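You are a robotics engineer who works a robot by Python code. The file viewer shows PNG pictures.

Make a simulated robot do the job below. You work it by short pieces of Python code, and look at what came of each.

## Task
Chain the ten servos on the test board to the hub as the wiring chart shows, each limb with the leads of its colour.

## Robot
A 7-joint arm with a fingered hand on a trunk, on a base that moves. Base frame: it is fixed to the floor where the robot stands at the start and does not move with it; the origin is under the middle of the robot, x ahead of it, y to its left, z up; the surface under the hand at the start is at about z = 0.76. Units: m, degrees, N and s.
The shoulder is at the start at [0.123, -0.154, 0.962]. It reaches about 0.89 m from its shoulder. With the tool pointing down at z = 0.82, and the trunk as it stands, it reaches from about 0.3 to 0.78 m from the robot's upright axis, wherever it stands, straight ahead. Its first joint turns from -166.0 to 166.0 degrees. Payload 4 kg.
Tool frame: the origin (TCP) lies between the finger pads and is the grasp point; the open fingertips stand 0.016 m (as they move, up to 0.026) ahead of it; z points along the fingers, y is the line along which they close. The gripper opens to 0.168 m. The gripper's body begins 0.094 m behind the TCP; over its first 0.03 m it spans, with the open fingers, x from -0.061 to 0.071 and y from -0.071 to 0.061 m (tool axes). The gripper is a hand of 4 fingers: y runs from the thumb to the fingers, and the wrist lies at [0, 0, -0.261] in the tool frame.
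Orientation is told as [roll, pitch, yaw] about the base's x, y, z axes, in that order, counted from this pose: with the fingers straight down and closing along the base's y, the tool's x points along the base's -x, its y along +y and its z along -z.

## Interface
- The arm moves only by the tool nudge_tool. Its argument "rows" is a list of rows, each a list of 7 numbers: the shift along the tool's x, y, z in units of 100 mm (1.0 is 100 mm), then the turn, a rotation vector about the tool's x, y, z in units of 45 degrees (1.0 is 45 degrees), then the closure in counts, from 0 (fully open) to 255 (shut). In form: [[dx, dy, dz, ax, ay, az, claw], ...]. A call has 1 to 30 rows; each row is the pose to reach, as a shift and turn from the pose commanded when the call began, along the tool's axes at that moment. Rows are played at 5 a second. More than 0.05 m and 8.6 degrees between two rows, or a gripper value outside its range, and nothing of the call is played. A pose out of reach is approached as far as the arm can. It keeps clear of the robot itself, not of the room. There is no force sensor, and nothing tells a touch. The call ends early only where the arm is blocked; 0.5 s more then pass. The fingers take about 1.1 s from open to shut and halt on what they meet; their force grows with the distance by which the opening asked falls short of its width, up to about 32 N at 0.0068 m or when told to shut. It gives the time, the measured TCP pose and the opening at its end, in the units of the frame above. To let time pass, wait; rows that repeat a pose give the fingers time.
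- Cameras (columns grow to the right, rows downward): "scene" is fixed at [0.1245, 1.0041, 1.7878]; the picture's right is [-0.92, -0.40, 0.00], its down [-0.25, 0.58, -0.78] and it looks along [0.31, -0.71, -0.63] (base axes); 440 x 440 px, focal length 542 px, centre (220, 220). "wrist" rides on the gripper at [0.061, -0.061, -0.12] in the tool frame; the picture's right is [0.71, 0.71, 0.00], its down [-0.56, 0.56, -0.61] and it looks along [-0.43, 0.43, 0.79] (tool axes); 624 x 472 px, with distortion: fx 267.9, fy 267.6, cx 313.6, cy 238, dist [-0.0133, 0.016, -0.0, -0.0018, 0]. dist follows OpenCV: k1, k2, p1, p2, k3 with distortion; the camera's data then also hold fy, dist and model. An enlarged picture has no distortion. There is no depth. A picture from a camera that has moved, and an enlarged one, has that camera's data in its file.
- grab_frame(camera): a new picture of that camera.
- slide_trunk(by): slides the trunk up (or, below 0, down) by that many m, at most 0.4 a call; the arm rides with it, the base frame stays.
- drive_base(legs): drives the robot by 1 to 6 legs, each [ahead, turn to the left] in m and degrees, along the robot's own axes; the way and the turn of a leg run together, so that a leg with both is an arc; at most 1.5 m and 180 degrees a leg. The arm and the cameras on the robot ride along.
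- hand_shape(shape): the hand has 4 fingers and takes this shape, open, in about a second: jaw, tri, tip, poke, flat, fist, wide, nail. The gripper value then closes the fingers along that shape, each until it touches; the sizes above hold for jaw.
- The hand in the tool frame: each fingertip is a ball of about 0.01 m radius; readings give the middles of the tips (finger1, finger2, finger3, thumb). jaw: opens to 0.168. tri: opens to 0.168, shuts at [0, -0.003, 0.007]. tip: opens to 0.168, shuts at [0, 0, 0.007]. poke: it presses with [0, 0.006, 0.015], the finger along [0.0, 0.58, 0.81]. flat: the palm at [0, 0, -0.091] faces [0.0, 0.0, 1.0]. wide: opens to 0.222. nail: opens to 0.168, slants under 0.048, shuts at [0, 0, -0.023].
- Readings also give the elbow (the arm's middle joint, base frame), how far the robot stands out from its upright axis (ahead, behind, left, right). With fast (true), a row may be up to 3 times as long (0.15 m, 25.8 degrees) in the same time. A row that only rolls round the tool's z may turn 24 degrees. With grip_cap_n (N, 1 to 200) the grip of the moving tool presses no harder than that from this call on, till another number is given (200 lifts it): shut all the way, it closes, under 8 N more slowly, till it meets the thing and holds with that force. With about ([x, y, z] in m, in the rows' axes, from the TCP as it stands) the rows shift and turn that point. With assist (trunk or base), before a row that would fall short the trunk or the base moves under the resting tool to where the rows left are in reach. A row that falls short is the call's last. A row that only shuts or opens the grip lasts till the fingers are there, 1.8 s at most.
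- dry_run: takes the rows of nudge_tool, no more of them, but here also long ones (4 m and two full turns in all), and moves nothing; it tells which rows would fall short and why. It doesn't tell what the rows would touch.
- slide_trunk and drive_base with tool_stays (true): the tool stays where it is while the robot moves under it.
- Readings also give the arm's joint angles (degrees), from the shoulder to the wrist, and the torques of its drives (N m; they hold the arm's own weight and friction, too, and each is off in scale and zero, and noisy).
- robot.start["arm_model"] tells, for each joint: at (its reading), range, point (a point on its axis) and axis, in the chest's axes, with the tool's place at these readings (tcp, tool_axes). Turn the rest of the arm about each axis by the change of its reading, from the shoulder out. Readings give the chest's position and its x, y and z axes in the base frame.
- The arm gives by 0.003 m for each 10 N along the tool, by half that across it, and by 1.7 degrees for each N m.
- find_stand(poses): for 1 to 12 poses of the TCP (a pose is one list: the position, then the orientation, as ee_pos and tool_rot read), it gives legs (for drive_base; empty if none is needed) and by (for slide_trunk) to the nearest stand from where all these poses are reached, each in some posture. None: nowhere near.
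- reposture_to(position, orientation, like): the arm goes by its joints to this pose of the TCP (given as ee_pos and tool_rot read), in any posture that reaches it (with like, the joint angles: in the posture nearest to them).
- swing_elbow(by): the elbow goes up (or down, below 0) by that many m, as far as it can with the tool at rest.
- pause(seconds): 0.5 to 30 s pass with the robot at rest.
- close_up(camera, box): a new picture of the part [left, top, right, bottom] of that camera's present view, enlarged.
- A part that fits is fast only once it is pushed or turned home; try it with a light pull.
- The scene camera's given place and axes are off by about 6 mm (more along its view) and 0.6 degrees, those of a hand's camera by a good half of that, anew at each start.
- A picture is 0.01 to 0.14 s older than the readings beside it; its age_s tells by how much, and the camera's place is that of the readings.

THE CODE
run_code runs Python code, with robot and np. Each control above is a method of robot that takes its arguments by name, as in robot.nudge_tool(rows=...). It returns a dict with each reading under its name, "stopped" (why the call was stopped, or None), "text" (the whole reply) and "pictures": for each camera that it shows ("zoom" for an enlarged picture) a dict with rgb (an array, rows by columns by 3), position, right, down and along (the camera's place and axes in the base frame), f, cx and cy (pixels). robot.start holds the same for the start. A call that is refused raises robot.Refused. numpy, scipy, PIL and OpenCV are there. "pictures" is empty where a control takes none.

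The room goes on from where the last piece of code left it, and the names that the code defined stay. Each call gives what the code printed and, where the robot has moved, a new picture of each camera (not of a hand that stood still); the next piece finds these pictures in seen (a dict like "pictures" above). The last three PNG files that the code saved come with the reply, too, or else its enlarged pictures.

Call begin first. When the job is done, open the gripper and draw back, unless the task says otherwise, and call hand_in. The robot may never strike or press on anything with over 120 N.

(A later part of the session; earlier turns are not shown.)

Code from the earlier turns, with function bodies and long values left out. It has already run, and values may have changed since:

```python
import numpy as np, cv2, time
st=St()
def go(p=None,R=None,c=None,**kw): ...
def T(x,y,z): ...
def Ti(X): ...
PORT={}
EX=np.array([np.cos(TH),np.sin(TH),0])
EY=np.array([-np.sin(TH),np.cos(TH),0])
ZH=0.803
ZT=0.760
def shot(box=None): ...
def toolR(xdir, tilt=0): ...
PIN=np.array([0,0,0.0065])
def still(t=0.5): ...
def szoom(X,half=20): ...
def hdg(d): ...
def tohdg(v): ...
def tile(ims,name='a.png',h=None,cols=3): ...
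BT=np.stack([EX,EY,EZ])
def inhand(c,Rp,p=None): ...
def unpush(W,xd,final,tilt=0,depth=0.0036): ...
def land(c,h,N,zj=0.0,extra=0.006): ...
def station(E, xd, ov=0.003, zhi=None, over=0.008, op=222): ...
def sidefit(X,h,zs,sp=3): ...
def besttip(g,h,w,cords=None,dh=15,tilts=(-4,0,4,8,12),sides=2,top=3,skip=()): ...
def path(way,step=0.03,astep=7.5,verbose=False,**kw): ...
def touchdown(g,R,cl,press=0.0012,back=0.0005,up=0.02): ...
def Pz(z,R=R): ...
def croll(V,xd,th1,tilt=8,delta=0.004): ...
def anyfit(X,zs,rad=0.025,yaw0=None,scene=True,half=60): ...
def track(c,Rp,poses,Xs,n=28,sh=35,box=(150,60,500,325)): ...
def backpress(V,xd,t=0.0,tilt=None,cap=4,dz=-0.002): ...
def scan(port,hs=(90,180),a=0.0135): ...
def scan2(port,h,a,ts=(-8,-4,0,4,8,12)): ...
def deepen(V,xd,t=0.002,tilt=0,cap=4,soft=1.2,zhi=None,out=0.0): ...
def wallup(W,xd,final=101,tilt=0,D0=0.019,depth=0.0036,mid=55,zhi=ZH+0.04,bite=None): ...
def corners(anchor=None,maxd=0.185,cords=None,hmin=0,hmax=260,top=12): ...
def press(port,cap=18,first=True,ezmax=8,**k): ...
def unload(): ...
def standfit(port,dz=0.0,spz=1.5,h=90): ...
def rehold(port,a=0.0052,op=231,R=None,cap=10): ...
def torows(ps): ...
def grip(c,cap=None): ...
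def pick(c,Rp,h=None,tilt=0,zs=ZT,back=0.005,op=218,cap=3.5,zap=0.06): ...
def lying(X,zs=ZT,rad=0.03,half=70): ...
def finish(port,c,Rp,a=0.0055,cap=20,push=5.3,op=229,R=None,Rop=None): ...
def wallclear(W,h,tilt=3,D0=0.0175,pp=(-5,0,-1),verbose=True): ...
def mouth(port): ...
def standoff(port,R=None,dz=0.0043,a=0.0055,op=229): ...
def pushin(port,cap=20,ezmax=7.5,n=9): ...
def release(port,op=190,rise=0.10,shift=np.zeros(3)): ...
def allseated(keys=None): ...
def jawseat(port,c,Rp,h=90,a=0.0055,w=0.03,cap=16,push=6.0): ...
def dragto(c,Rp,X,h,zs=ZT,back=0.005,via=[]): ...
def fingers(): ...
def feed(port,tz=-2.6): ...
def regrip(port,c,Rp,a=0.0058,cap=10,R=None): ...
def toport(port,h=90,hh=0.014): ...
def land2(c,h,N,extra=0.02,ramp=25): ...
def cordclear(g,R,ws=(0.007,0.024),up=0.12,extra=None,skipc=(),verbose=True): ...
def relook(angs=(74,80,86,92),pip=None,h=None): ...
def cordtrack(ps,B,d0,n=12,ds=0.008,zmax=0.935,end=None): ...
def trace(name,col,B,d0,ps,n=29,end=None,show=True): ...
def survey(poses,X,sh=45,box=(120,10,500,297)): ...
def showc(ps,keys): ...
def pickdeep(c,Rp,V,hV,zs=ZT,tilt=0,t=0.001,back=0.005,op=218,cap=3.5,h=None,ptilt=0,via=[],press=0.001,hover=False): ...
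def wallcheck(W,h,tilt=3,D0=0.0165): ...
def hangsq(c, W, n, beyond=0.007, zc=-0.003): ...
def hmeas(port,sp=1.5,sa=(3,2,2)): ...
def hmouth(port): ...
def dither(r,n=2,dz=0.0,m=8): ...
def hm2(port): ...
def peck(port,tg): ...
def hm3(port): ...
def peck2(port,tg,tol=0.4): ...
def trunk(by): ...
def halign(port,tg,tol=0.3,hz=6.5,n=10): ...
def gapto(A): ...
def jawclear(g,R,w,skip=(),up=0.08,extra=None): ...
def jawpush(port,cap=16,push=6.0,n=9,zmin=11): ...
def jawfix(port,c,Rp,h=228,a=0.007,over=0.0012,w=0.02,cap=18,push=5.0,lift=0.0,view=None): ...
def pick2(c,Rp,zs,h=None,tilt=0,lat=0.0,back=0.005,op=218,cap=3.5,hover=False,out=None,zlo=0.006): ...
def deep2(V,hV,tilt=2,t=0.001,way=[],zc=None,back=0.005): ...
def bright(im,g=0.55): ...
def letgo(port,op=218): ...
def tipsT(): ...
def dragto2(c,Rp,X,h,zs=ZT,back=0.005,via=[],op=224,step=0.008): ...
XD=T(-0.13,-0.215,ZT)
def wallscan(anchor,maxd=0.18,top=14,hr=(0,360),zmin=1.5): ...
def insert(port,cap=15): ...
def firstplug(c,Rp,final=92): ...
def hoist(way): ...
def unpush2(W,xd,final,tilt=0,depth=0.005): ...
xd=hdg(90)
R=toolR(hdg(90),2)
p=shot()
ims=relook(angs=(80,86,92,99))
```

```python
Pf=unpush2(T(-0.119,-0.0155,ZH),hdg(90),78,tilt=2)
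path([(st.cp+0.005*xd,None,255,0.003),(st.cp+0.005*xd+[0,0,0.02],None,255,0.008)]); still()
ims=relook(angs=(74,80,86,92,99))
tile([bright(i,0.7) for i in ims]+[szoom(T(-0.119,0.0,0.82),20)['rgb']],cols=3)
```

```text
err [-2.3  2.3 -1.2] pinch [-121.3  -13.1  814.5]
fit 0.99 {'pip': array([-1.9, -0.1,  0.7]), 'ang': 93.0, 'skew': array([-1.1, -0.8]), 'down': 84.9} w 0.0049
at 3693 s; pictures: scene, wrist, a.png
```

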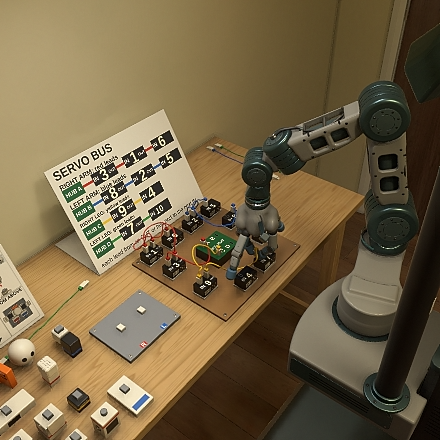

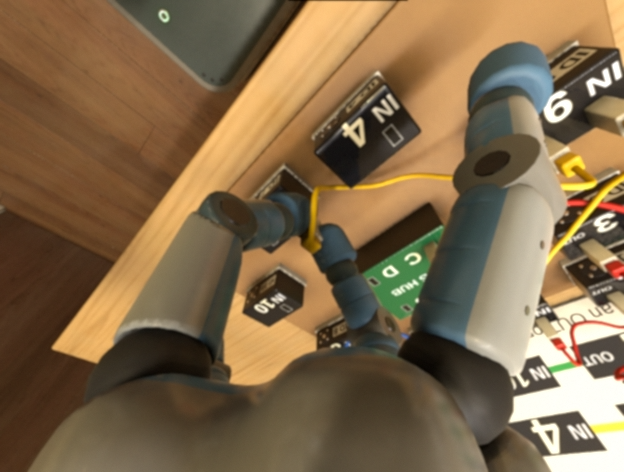

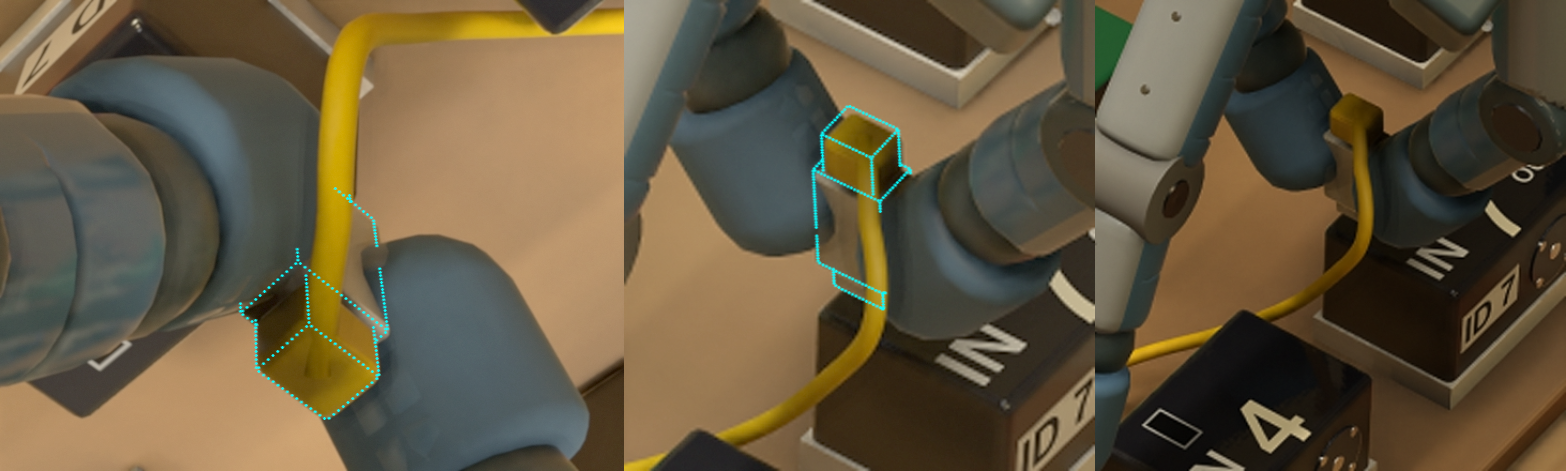

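```python
Pf=unpush2(T(-0.119,-0.0155,ZH),hdg(90),69,tilt=2)
path([(st.cp+0.006*xd,None,255,0.003),(st.cp+0.007*xd+[0,0,0.02],None,255,0.008)]); still()
ims=relook(angs=(74,80,86,92))
tile([bright(i,0.7) for i in ims]+[szoom(T(-0.119,0.0,0.82),20)['rgb']],cols=3)
```

```text
err [-1.8  0.8 -1.2] pinch [-120.8  -17.5  814.2]
fit 1.13 {'pip': array([-1.2,  0.3,  0.1]), 'ang': 78.0, 'skew': array([0.6, 1.5]), 'down': 79.9} w 0.0049
at 3705 s; pictures: scene, wrist, a.png
```

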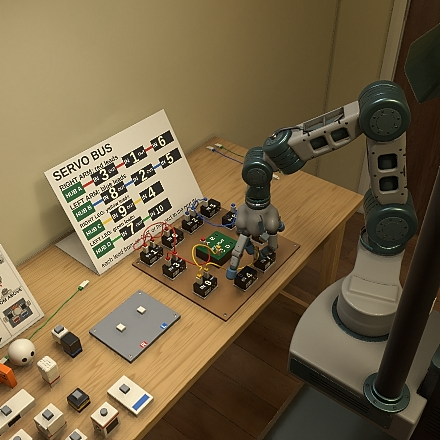

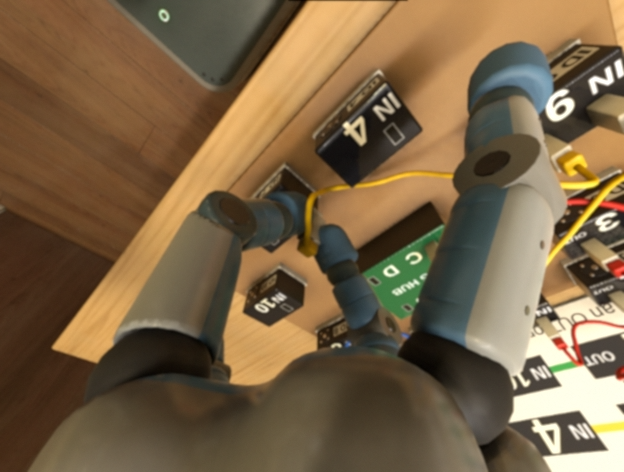

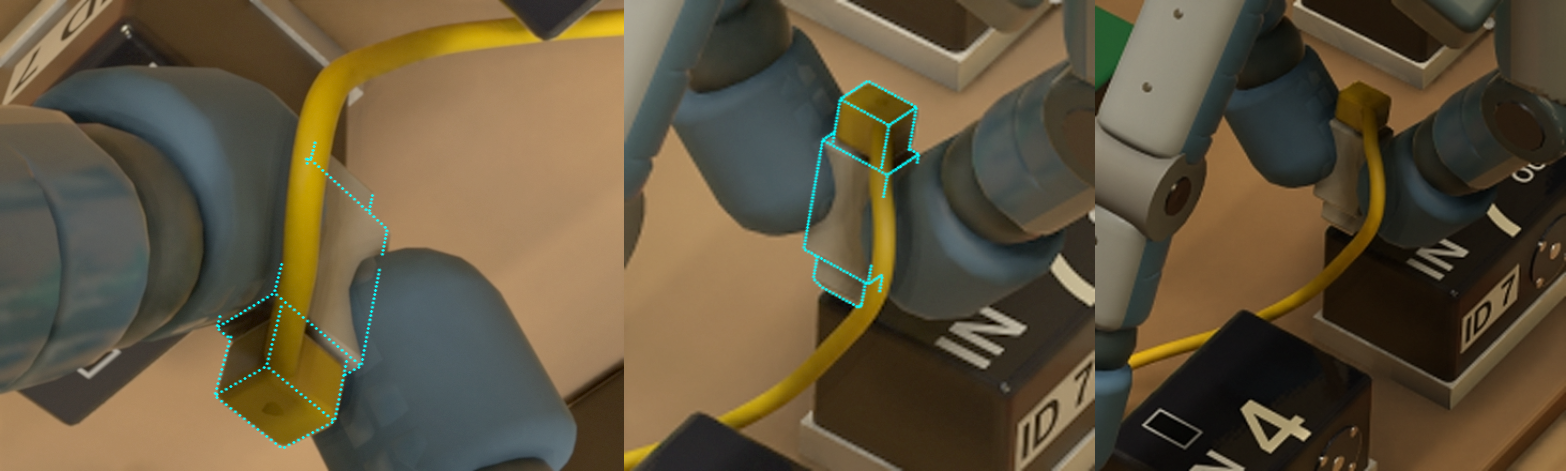

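```python
R=toolR(hdg(90),8)
path([(T(-0.119,-0.005,0.93),R,255,0.012),(T(-0.125,0.10,0.95),R,255,0.015),(T(-0.125,0.22,0.92),R,255,0.015),(T(-0.125,0.245,0.85),R,255,0.012),(T(-0.121,0.10,0.836),R,255,0.012)]); still()
p=shot(); ims=relook(angs=(74,80,86))
tile([bright(i,0.7) for i in ims]+[p['rgb'],szoom(T(-0.10,0.10,0.81),40)['rgb']],cols=2)
```

```text
fit 0.84 {'pip': array([-1. ,  0.5, -0.1]), 'ang': 77.8, 'skew': array([2.7, 0.8]), 'down': 85.1} w 0.003
at 3715 s; pictures: scene, wrist, a.png
```

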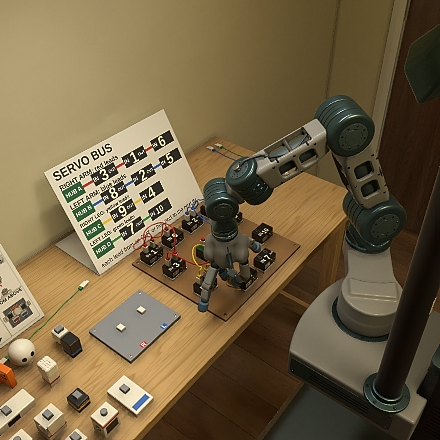

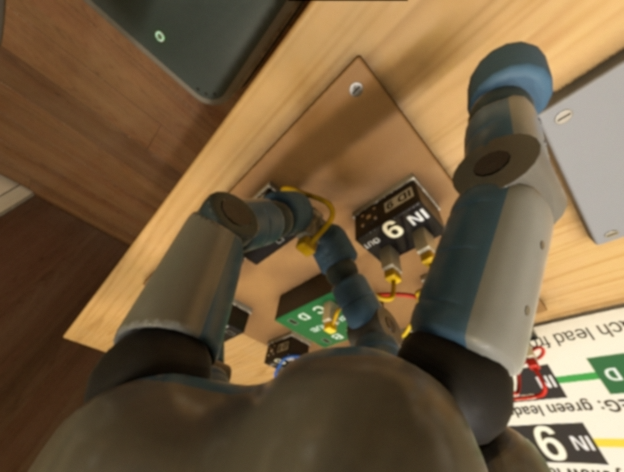

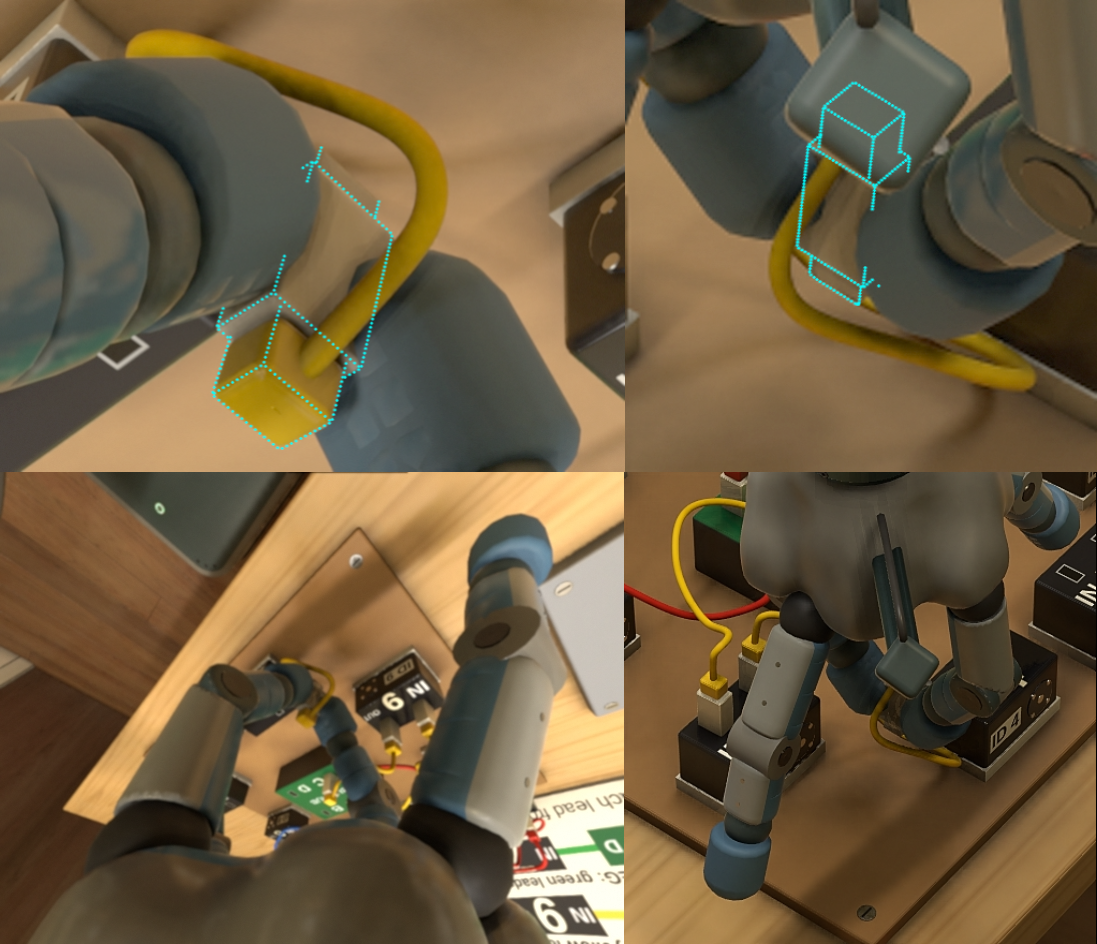

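```python
ims=toport('4i',90)
p=shot()
tile([bright(i,0.7) for i in ims]+[p['rgb'],szoom(T(-0.11,0.07,0.81),30)['rgb']],cols=2); print(st.w)
```

```text
tool hdg 91.4 tilt 12.1
 clear f1,f2,f3,th [[30.1, 3.4, 47.7, 4.4], [22.9, 3.4, 36.2, 4.4], [17.9, 3.4, 25.7, 4.4]]
  tip [ 0.   1.5 12.8] lean [1.2 0.1] yaw -0.2 pip [-1.2  0.7 -0. ] ang 77.8 cc -0.16 err [ 0.4  0.3 -1.1]
0.003
at 3718 s; pictures: scene, wrist, a.png
```

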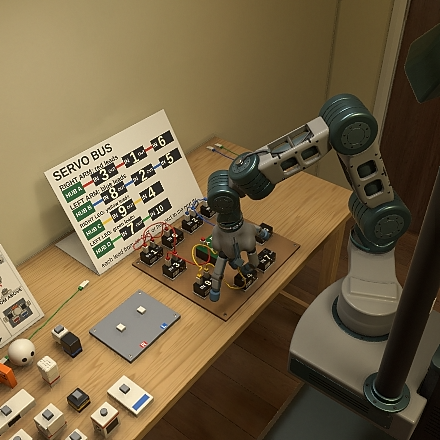

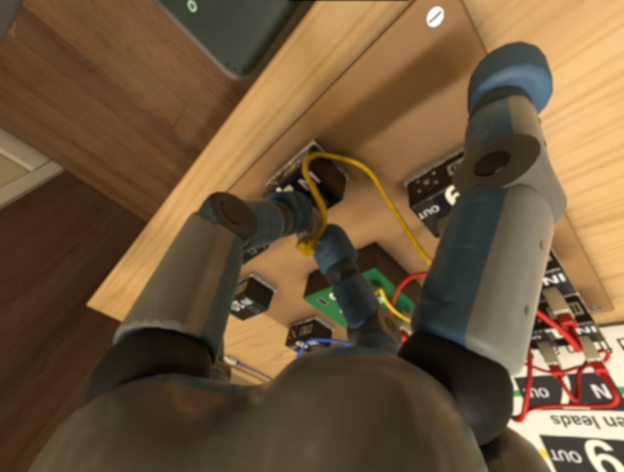

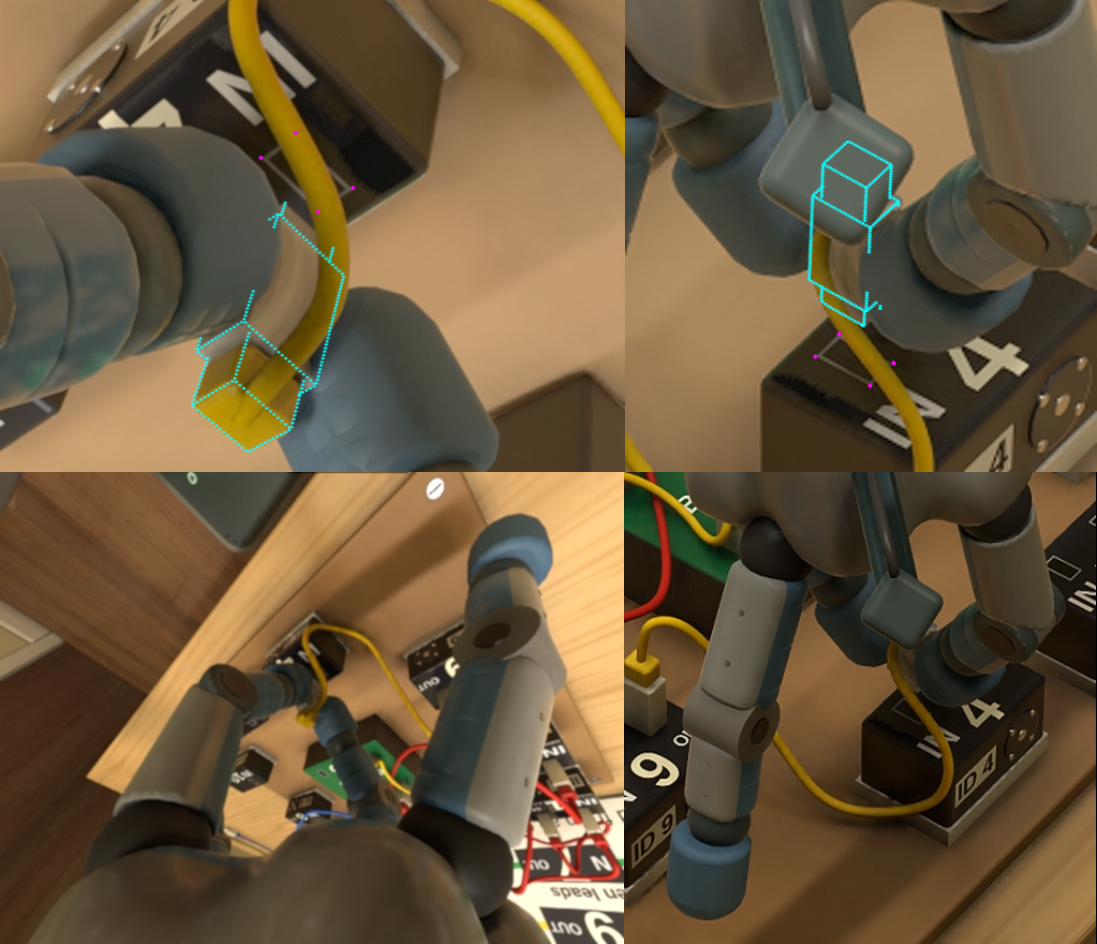

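```python
ims=mouth('4i')
tile([bright(i,0.7) for i in ims]+[szoom(T(-0.119,0.06,0.81),16)['rgb']],cols=3); print(st.w)
```

```text
tip [-1.  -0.2  4.2] lean [0.8 0.2] yaw 0.9 pip [-1.2  0.7  0.1] ang 77.8 cc -0.23 err [-0.9  2.3 -1.1]
  tip [ 0.3 -1.   0.6] lean [ 1.7 -0.3] yaw 1.2 pip [-1.1  0.8  0.1] ang 78.3 cc -0.29 err [-0.9  1.3 -1.5]
  tip [ 0.6 -0.1  1.3] lean [2.1 1.3] yaw 1.1 pip [-1.3  0.8  0.2] ang 76.6 cc -0.28 err [-1.1  1.2 -1.3]
0.003
at 3722 s; pictures: scene, wrist, a.png
```

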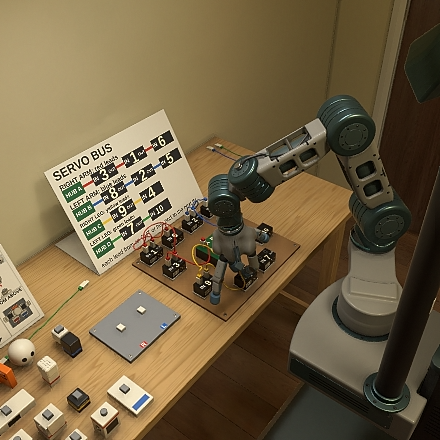

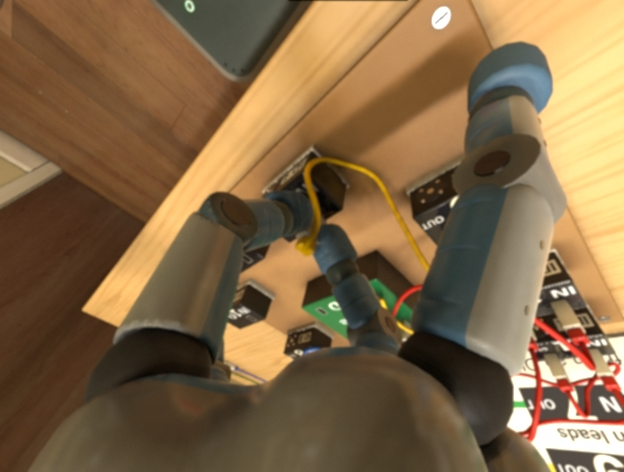

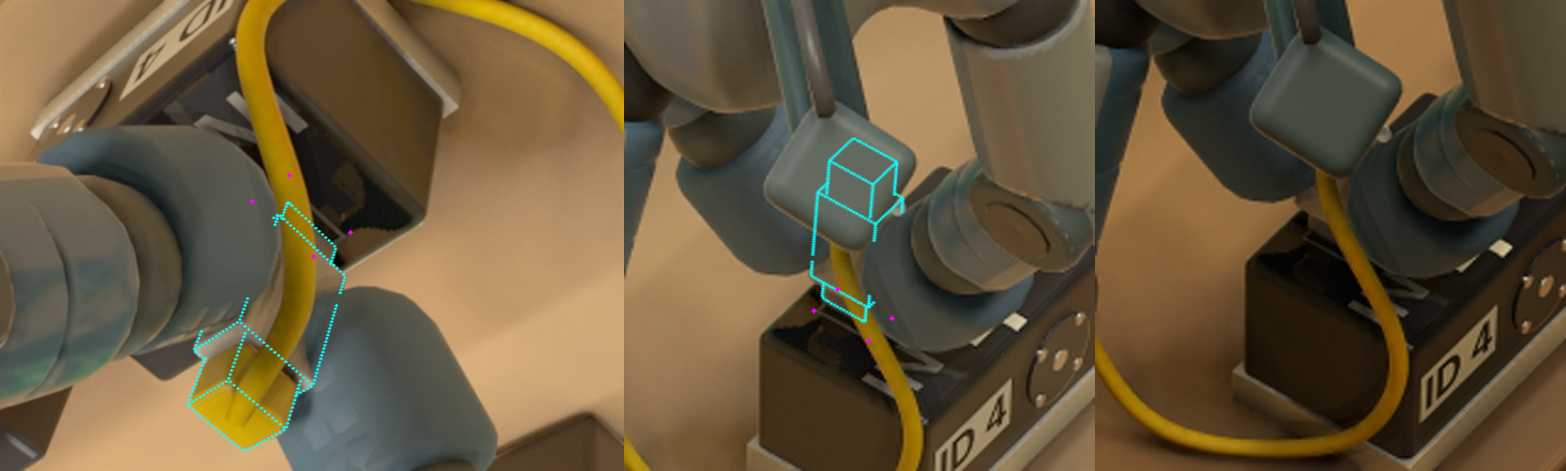

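```python
ims=feed('4i')
if st.e[2]<-0.9 and np.hypot(*st.e[:2])<1.5:
    c,Rp,ims=pushin('4i',cap=12); print(inhand(c,Rp)); st.last=(c,Rp)
tile([bright(i,0.7) for i in ims]+[szoom(T(-0.119,0.06,0.81),16)['rgb']],cols=3); print(st.w)
```

```text
feed [(-0.3, -1.5), (-0.7, -0.5), (-1.6, 0.0), (-1.5, 1.5), (-5.6, -1.2)] w 0.0039
  tip [ 1.3 -1.2 -4.2] lean [4.5 1. ] yaw 0.9 pip [0.5 1.7 2.4] ang 77.0 cc -0.34 err [-1.1  2.5 -1.2]
0.0039
at 3728 s; pictures: scene, wrist, a.png
```

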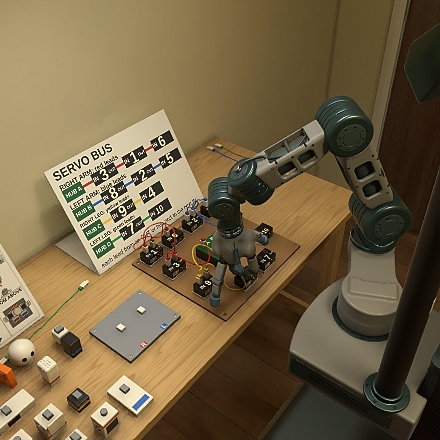

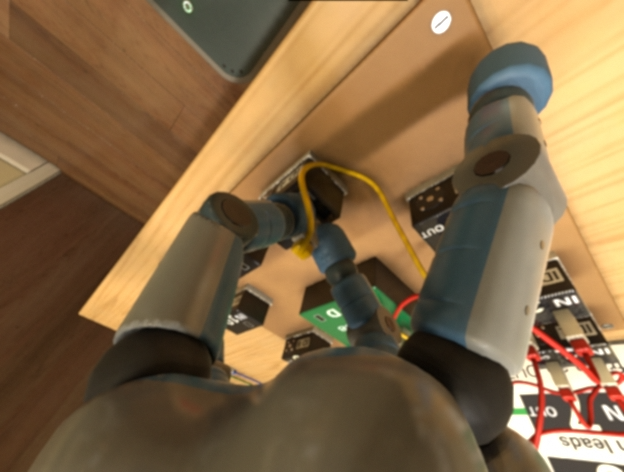

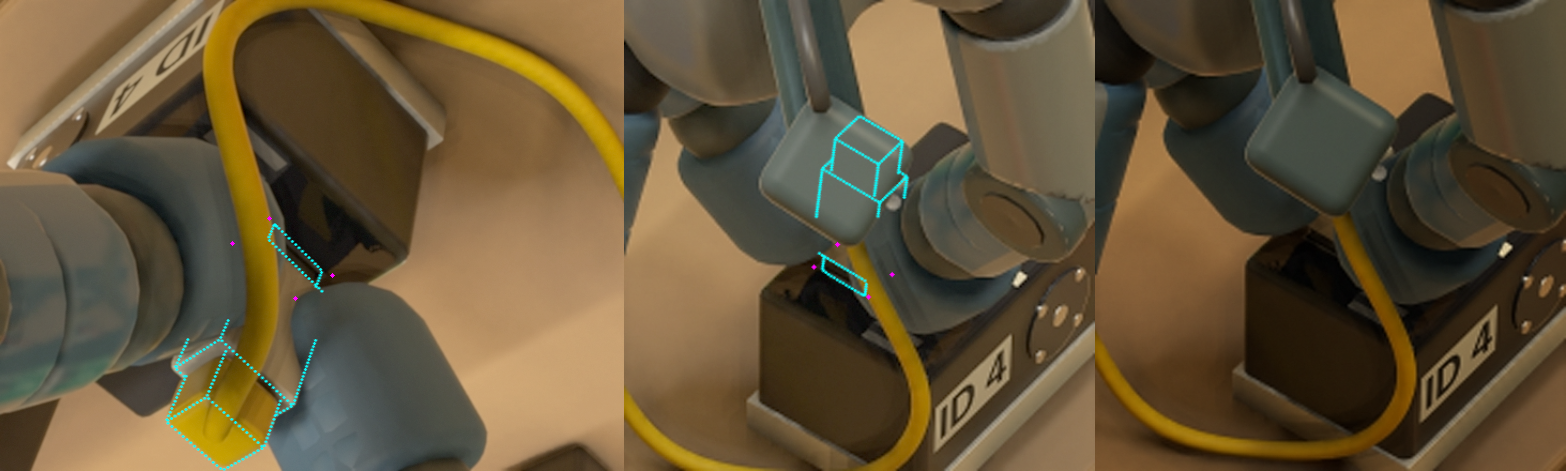

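```python
print('hp',((st.p+st.R@PIN)[2]-ZH)*1000, np.round(Ti(st.p+st.R@PIN)*1000,1))
c,Rp,ims=standfit('4i',0.003,1.5,90)
print(inhand(c,Rp))
tile([bright(i,0.7) for i in ims],cols=3); print(st.w)
```

```text
hp 12.449983894232354 [-121.2   56.9  815.4]
  stand tip [ 0.7 -0.1 -2.8] rot [-0.6 -0.6 -5. ] fit 0.87 -0.35
{'pip': array([1.6, 1.5, 1.8]), 'ang': 77.3, 'skew': array([ 7.4, -0.2]), 'down': 84.9}
0.0039
at 3728 s; pictures: a.png
```

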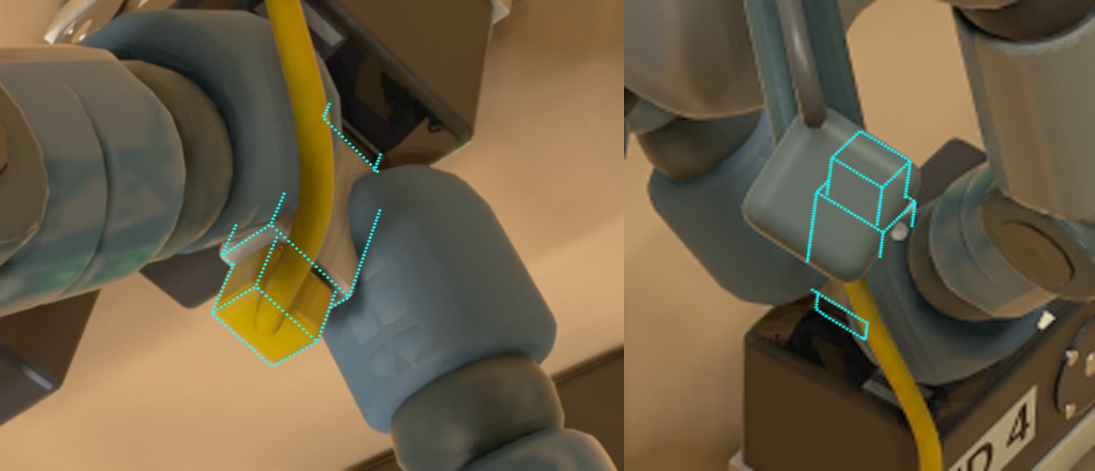

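```python
go(st.cp+0.0018*EX-0.001*EY); still()
c,Rp,ims=standfit('4i',0.0043,1.5,90)
print('hp',((st.p+st.R@PIN)[2]-ZH)*1000, np.round(Ti(st.p+st.R@PIN)*1000,1),st.w)
tile([bright(i,0.7) for i in ims],cols=3)
```

```text
stand tip [ 0.1 -0.1 -2.2] rot [ 3.2 -1.4 -0.3] fit 0.78 -0.34
hp 12.15095159848234 [-119.6   55.6  815.2] 0.004
at 3729 s; pictures: scene, wrist, a.png
```

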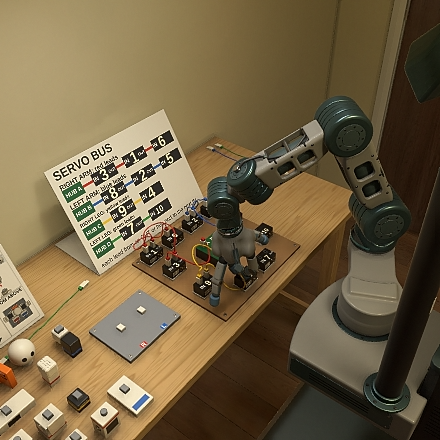

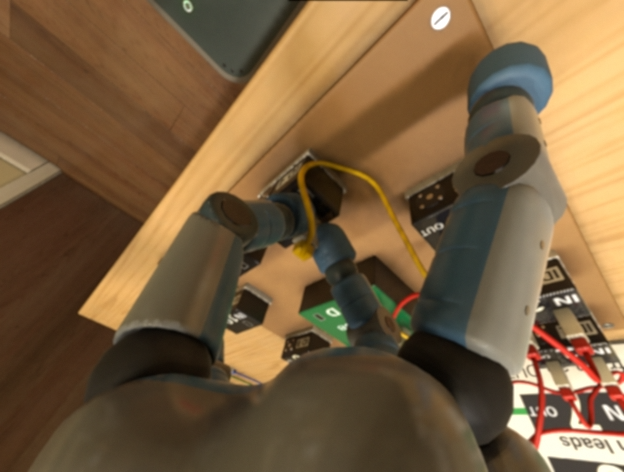

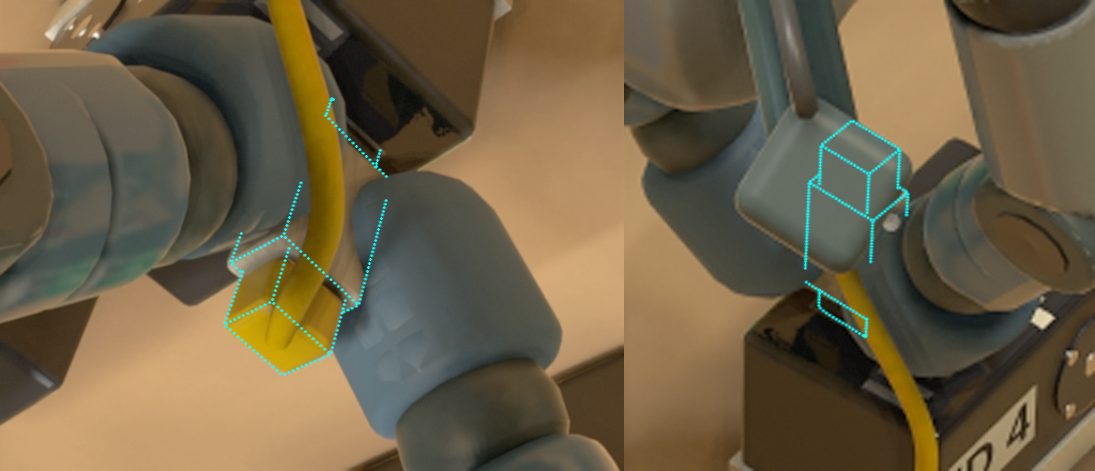

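```python
go(st.cp-[0,0,0.002],step=0.001); still(); print('hp',((st.p+st.R@PIN)[2]-ZH)*1000,BT@(st.p-st.cp)*1000)
c,Rp,ims=standoff('4i',toolR(hdg(90),5),dz=0.004,a=0.0058,op=229)
print(np.round(Ti(st.p+st.R@PIN)*1000,1),st.w,inhand(c,Rp))
tile([bright(i,0.7) for i in ims],cols=3)
```

```text
hp 11.74574520110927 [-0.7019  1.6941  0.1086]
  stand tip [ 0.2  0.3 -2.3] rot [ 0.1 -4.2  0.6] fit 1.24 0.31
[-118.6   54.7  822.6] 0.0163 {'pip': array([-4.9,  0.3,  0.5]), 'ang': 80.7, 'skew': array([-0.7,  0.1]), 'down': 85.7}
at 3733 s; pictures: scene, wrist, a.png
```

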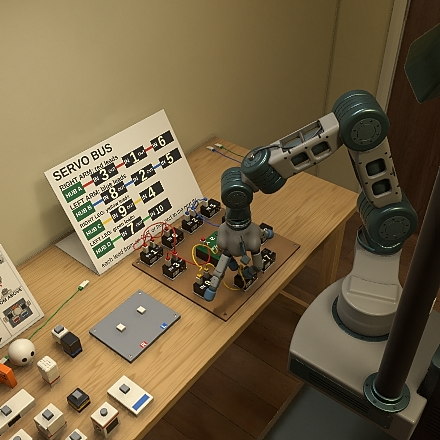

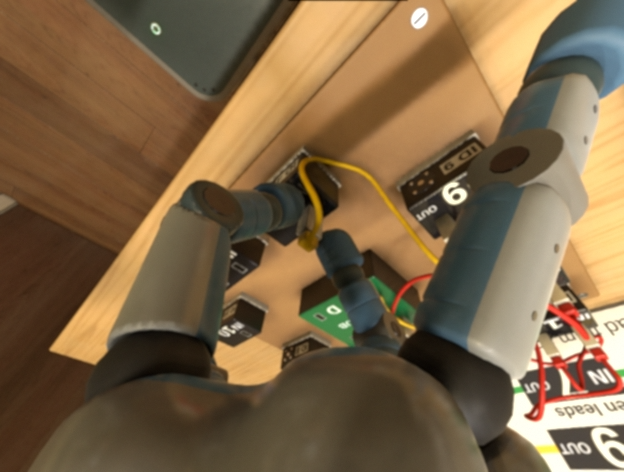

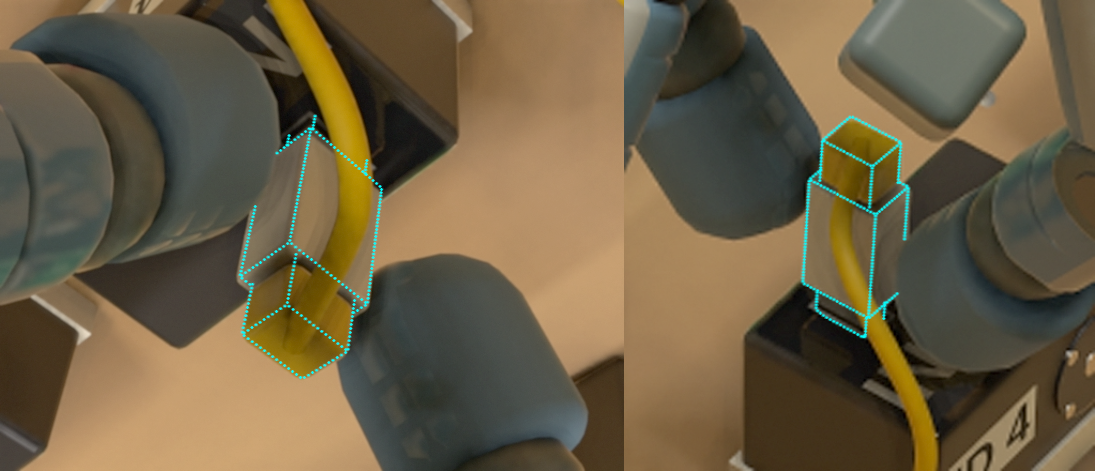

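```python
regrip('4i',c,Rp,a=0.0062,cap=8)
c,Rp,ims=pushin('4i',cap=14); print(inhand(c,Rp))
tile([bright(i,0.7) for i in ims],cols=3)
```

```text
regrip w 0.0092 {'pip': array([-5.3,  1.1, -0.2]), 'ang': 80.7, 'skew': array([-0.7,  0.1]), 'down': 85.7}
  ez -0.5 hp 18.6 tip [ 0.7  0.1 -2.6] lean [1.8 2.6] yaw -0.3 w 0.009
  ez 1.8 hp 19.1 tip [ 0.4  0.5 -2. ] lean [1.4 0.6] yaw -0.4 w 0.0091
  ez 2.7 hp 18.2 tip [ 0.5  0.3 -2.3] lean [ 2.  -0.1] yaw 0.9 w 0.0092
  ez 2.4 hp 16.1 tip [ 0.1 -0.3 -5. ] lean [1.3 0.7] yaw -3.3 w 0.0094
  ez 1.4 hp 13.3 tip [ 0.4  0.1 -7. ] lean [ 1.9 -0.2] yaw -0.8 w 0.0094
  ez 1.3 hp 11.4 tip [ 0.3  0.6 -6.2] lean [ 2.2 -1.2] yaw 1.5 w 0.0101
  ez 3.2 hp 11.5 tip [ 0.4  0.3 -6.5] lean [ 1.6 -0.8] yaw 0.9 w 0.0098
  ez 4.7 hp 11.2 tip [ 0.2  0.2 -7. ] lean [ 0.2 -0.6] yaw -0.1 w 0.0102
{'pip': array([-1.2, -1.3, -0.9]), 'ang': 85.6, 'skew': array([-0. ,  0.2]), 'down': 89.4}
at 3746 s; pictures: scene, wrist, a.png
```

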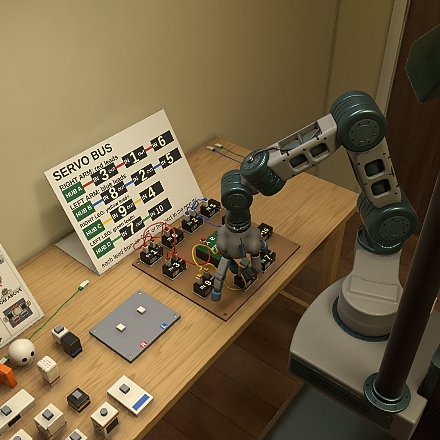

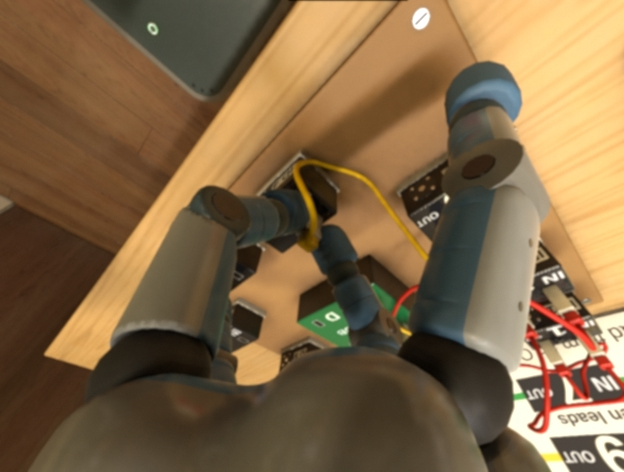

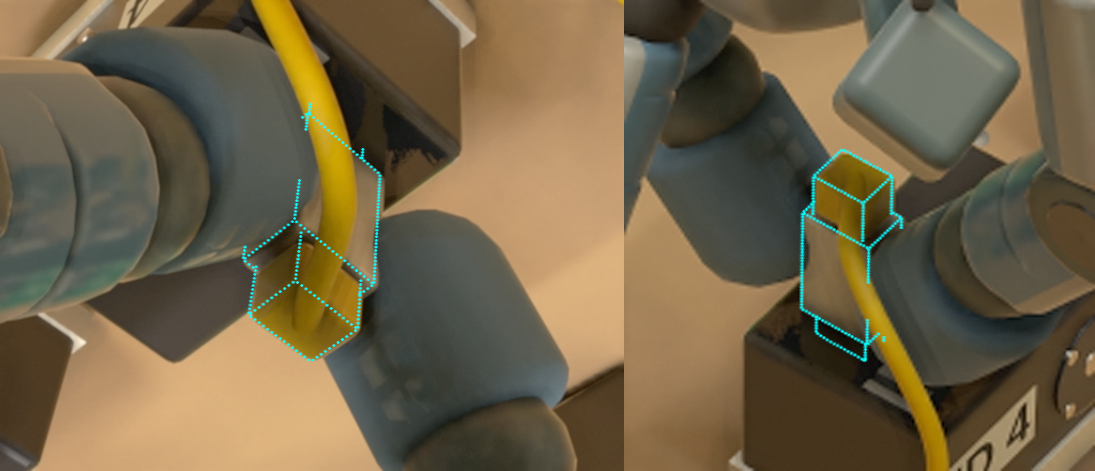

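```python
unload(); grip(255,cap=5)
c,Rp,ims=standoff('4i',toolR(hdg(90),5),dz=0.0,a=0.0075,op=226)
print(np.round(Ti(st.p+st.R@PIN)*1000,1),st.w,inhand(c,Rp))
tile([bright(i,0.7) for i in ims],cols=3)
```

```text
stand tip [ 0.4  0.2 -6.9] rot [-2.   1.2 -2.1] fit 1.04 0.1
[-117.1   54.9  817.6] 0.0187 {'pip': array([-4.5, -1.7, -1.3]), 'ang': 86.0, 'skew': array([ 2. , -2.1]), 'down': 87.6}
at 3751 s; pictures: scene, wrist, a.png
```

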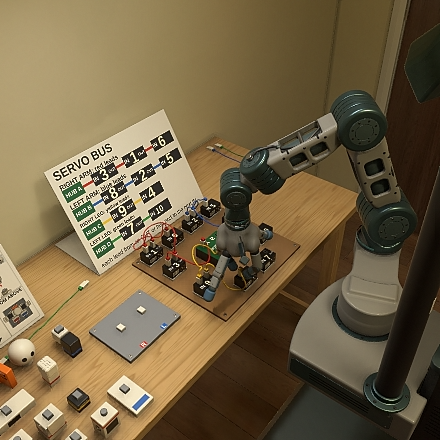

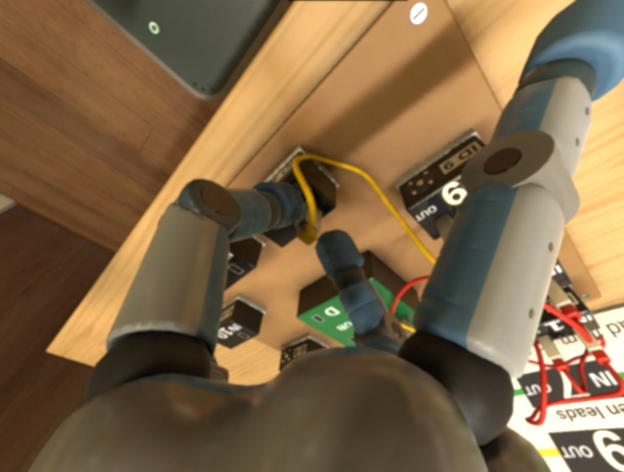

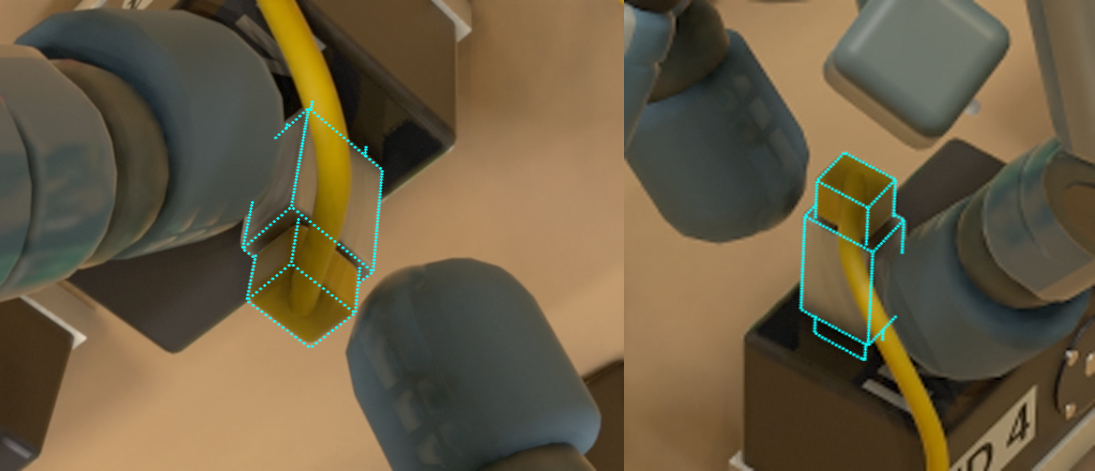

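```python
regrip('4i',c,Rp,a=0.0072,cap=10)
c,Rp,ims=pushin('4i',cap=22); print(inhand(c,Rp))
letgo('4i',op=215)
c,Rp,ims=standfit('4i',0.0,1.5,90)
tile([bright(i,0.7) for i in ims],cols=3)
```

```text
regrip w 0.0098 {'pip': array([-7.1, -0.7, -0.4]), 'ang': 86.0, 'skew': array([ 2. , -2.1]), 'down': 87.6}
  ez -0.9 hp 16.6 tip [ 0.8 -0.5 -7.3] lean [ 1.1 -0.2] yaw -4.1 w 0.0097
  ez 1.3 hp 17.0 tip [ 0.7 -0.  -7. ] lean [ 1.2 -0.9] yaw -1.9 w 0.0096
  ez 1.7 hp 15.6 tip [-0.4 -0.9 -7.2] lean [-0.7 -3.1] yaw -6.8 w 0.0103
  ez 3.4 hp 15.5 tip [ 0.5 -0.3 -7.6] lean [0.4 0.8] yaw -4.4 w 0.0098
  ez 4.8 hp 15.1 tip [ 0.1 -0.4 -7.5] lean [ 0.1 -0.3] yaw -4.3 w 0.0099
{'pip': array([-5.6, -0.1, -0.1]), 'ang': 85.5, 'skew': array([-0.2,  4.4]), 'down': 89.6}
  stand tip [-0.1 -0.1 -6.6] rot [-1.2  1.4 -0.9] fit 1.2 0.3
at 3766 s; pictures: scene, wrist, a.png
```

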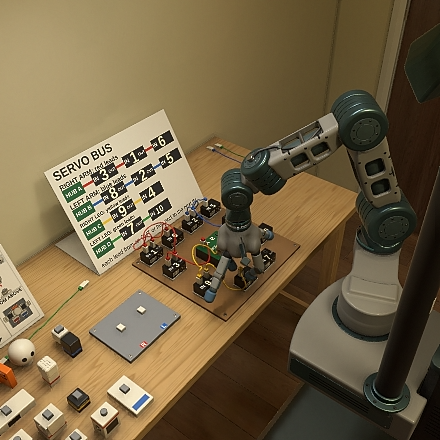

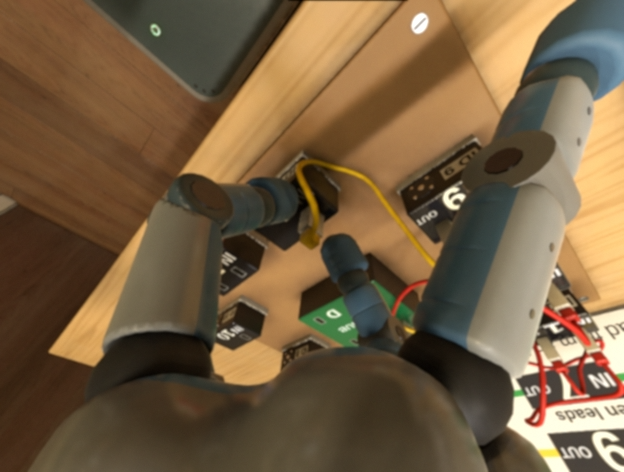

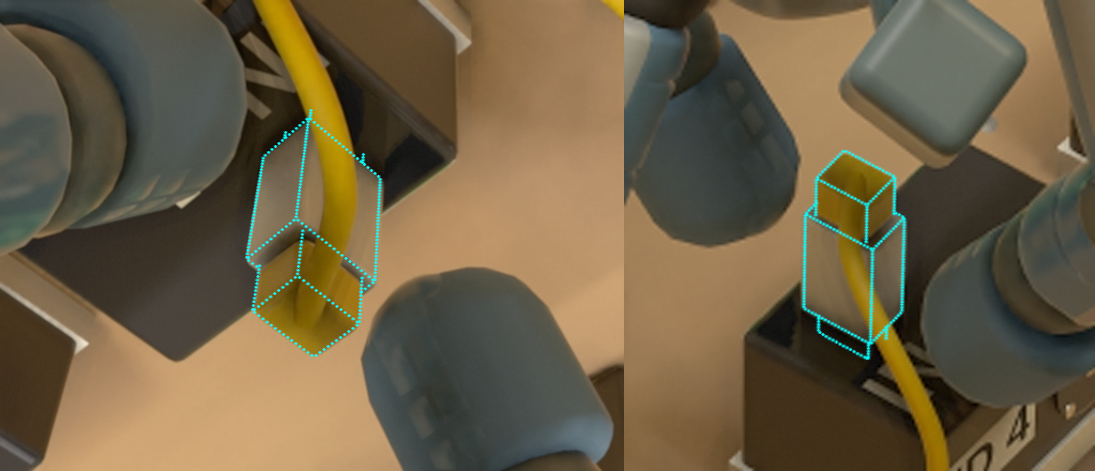

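```python
path([(st.cp+[0,0,0.03],None,215,0.008),(st.cp+[0,0,0.13],None,215,0.02)]); still()
tile([szoom(T(-0.03,0.03,0.80),60)['rgb'],szoom(T(0.08,-0.42,0.76),30)['rgb']],cols=2)
```

```text
at 3768 s; pictures: scene, wrist, a.png
```

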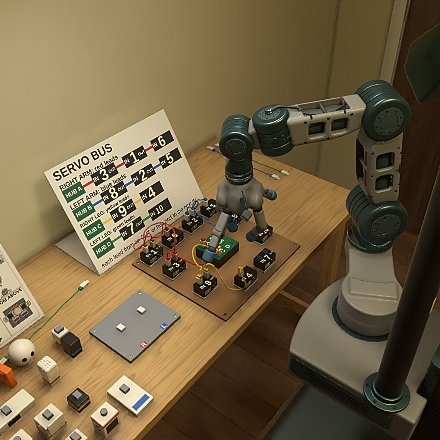

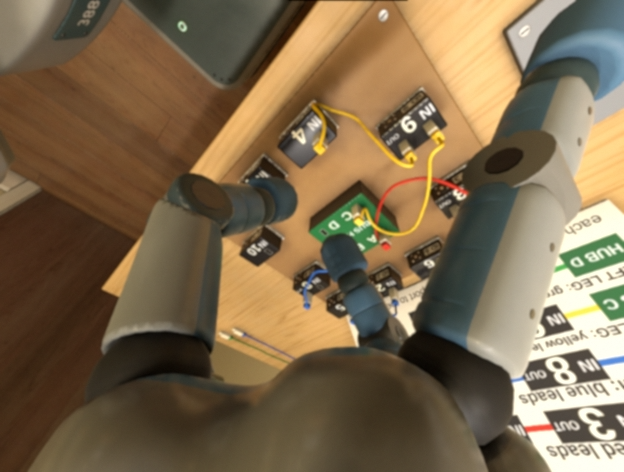

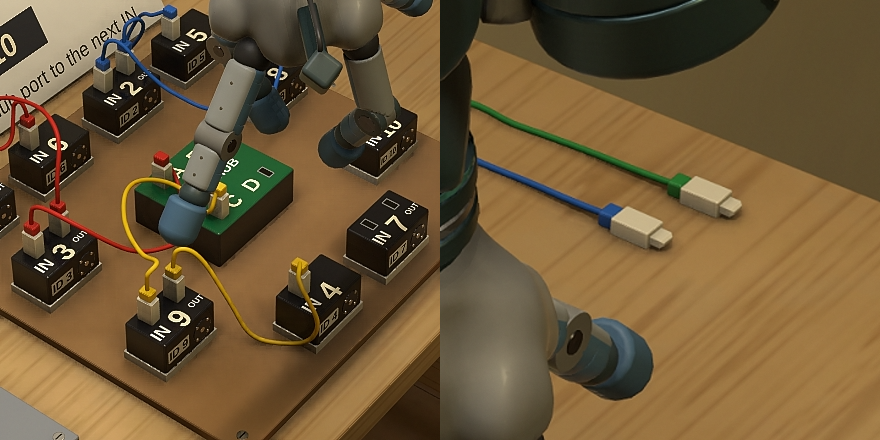

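```python
st.col='blue'
path([(T(-0.10,-0.15,0.97),toolR(hdg(130)),218,0.025),(T(0.06,-0.39,0.95),toolR(hdg(175)),218,0.025),(T(0.075,-0.40,0.87),toolR(hdg(175)),218,0.02)]); still()
c,Rp,ims=lying(T(0.088,-0.406,0.764),ZT,rad=0.02)
print(np.round(Ti(c),4),tohdg(Rp[:,0]),st.r['joint angles'])
tile(ims+[shot()['rgb']],cols=2)
```

```text
plug at [ 0.0814 -0.4049  0.764 ] heading in table frame 178.8 fit 0.72 1.72 0.78
[ 0.0814 -0.4049  0.764 ] 178.77005014820472 [62.1, -30.8, 45.5, 56.9, -1.3, 77.6, -114.6]
at 3774 s; pictures: scene, wrist, a.png
```

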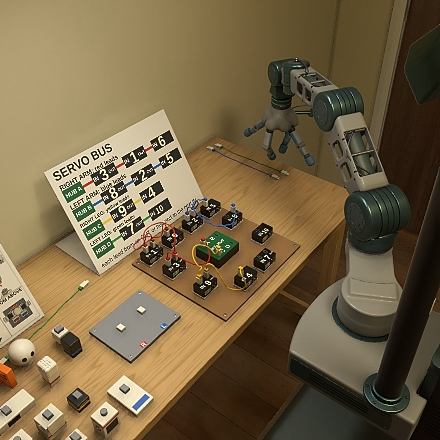

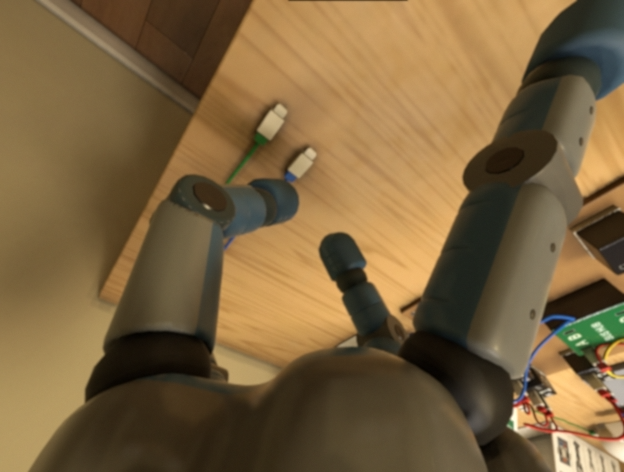

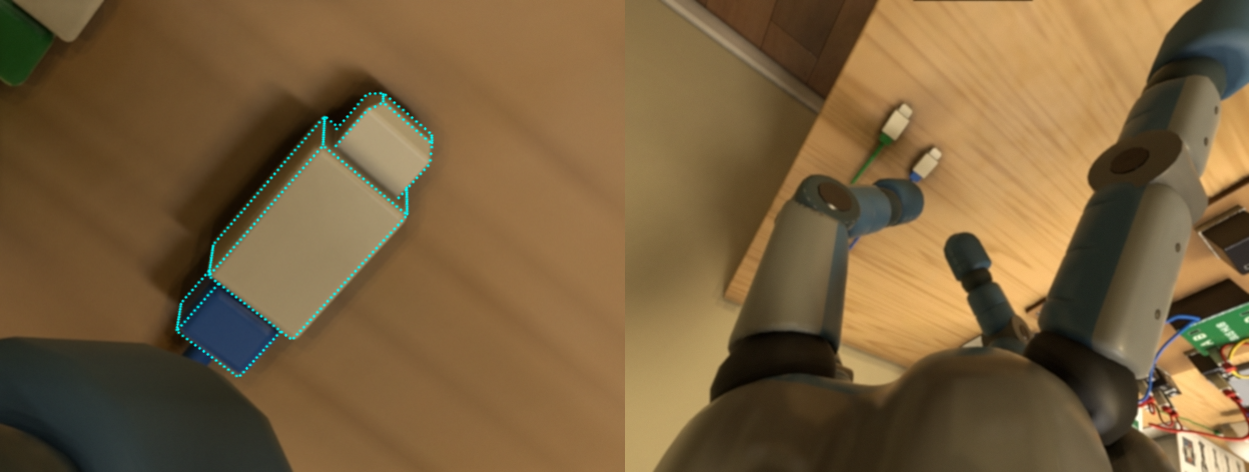

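```python
w=dragto2(c,Rp,XD,165,via=[(T(0.0,-0.38,0.77),175),(T(-0.07,-0.29,0.77),165)],op=226)
c,Rp,ims=lying(XD,ZT)
tile(ims+[szoom(T(0.0,-0.3,0.76),60)['rgb']],cols=2)
```

```text
w 0.0206
Traceback (most recent call last):
  File "code464", line 1, in <module>
    w=dragto2(c,Rp,XD,165,via=[(T(0.0,-0.38,0.77),175),(T(-0.07,-0.29,0.77),165)],op=226)
  File "code394", line 4, in dragto2
    go(tcp(g+[0,0,0.06],R),R,op,step=0.02,astep=7); touchdown(g,R,op,press=0.001,back=0.0004); grip(255,cap=3.5); still(0.5); print(' w',st.w); assert 0.005<st.w<0.013
                                                                                                                                                       ^^^^^^^^^^^^^^^^
AssertionError
at 3781 s; pictures: scene, wrist
```

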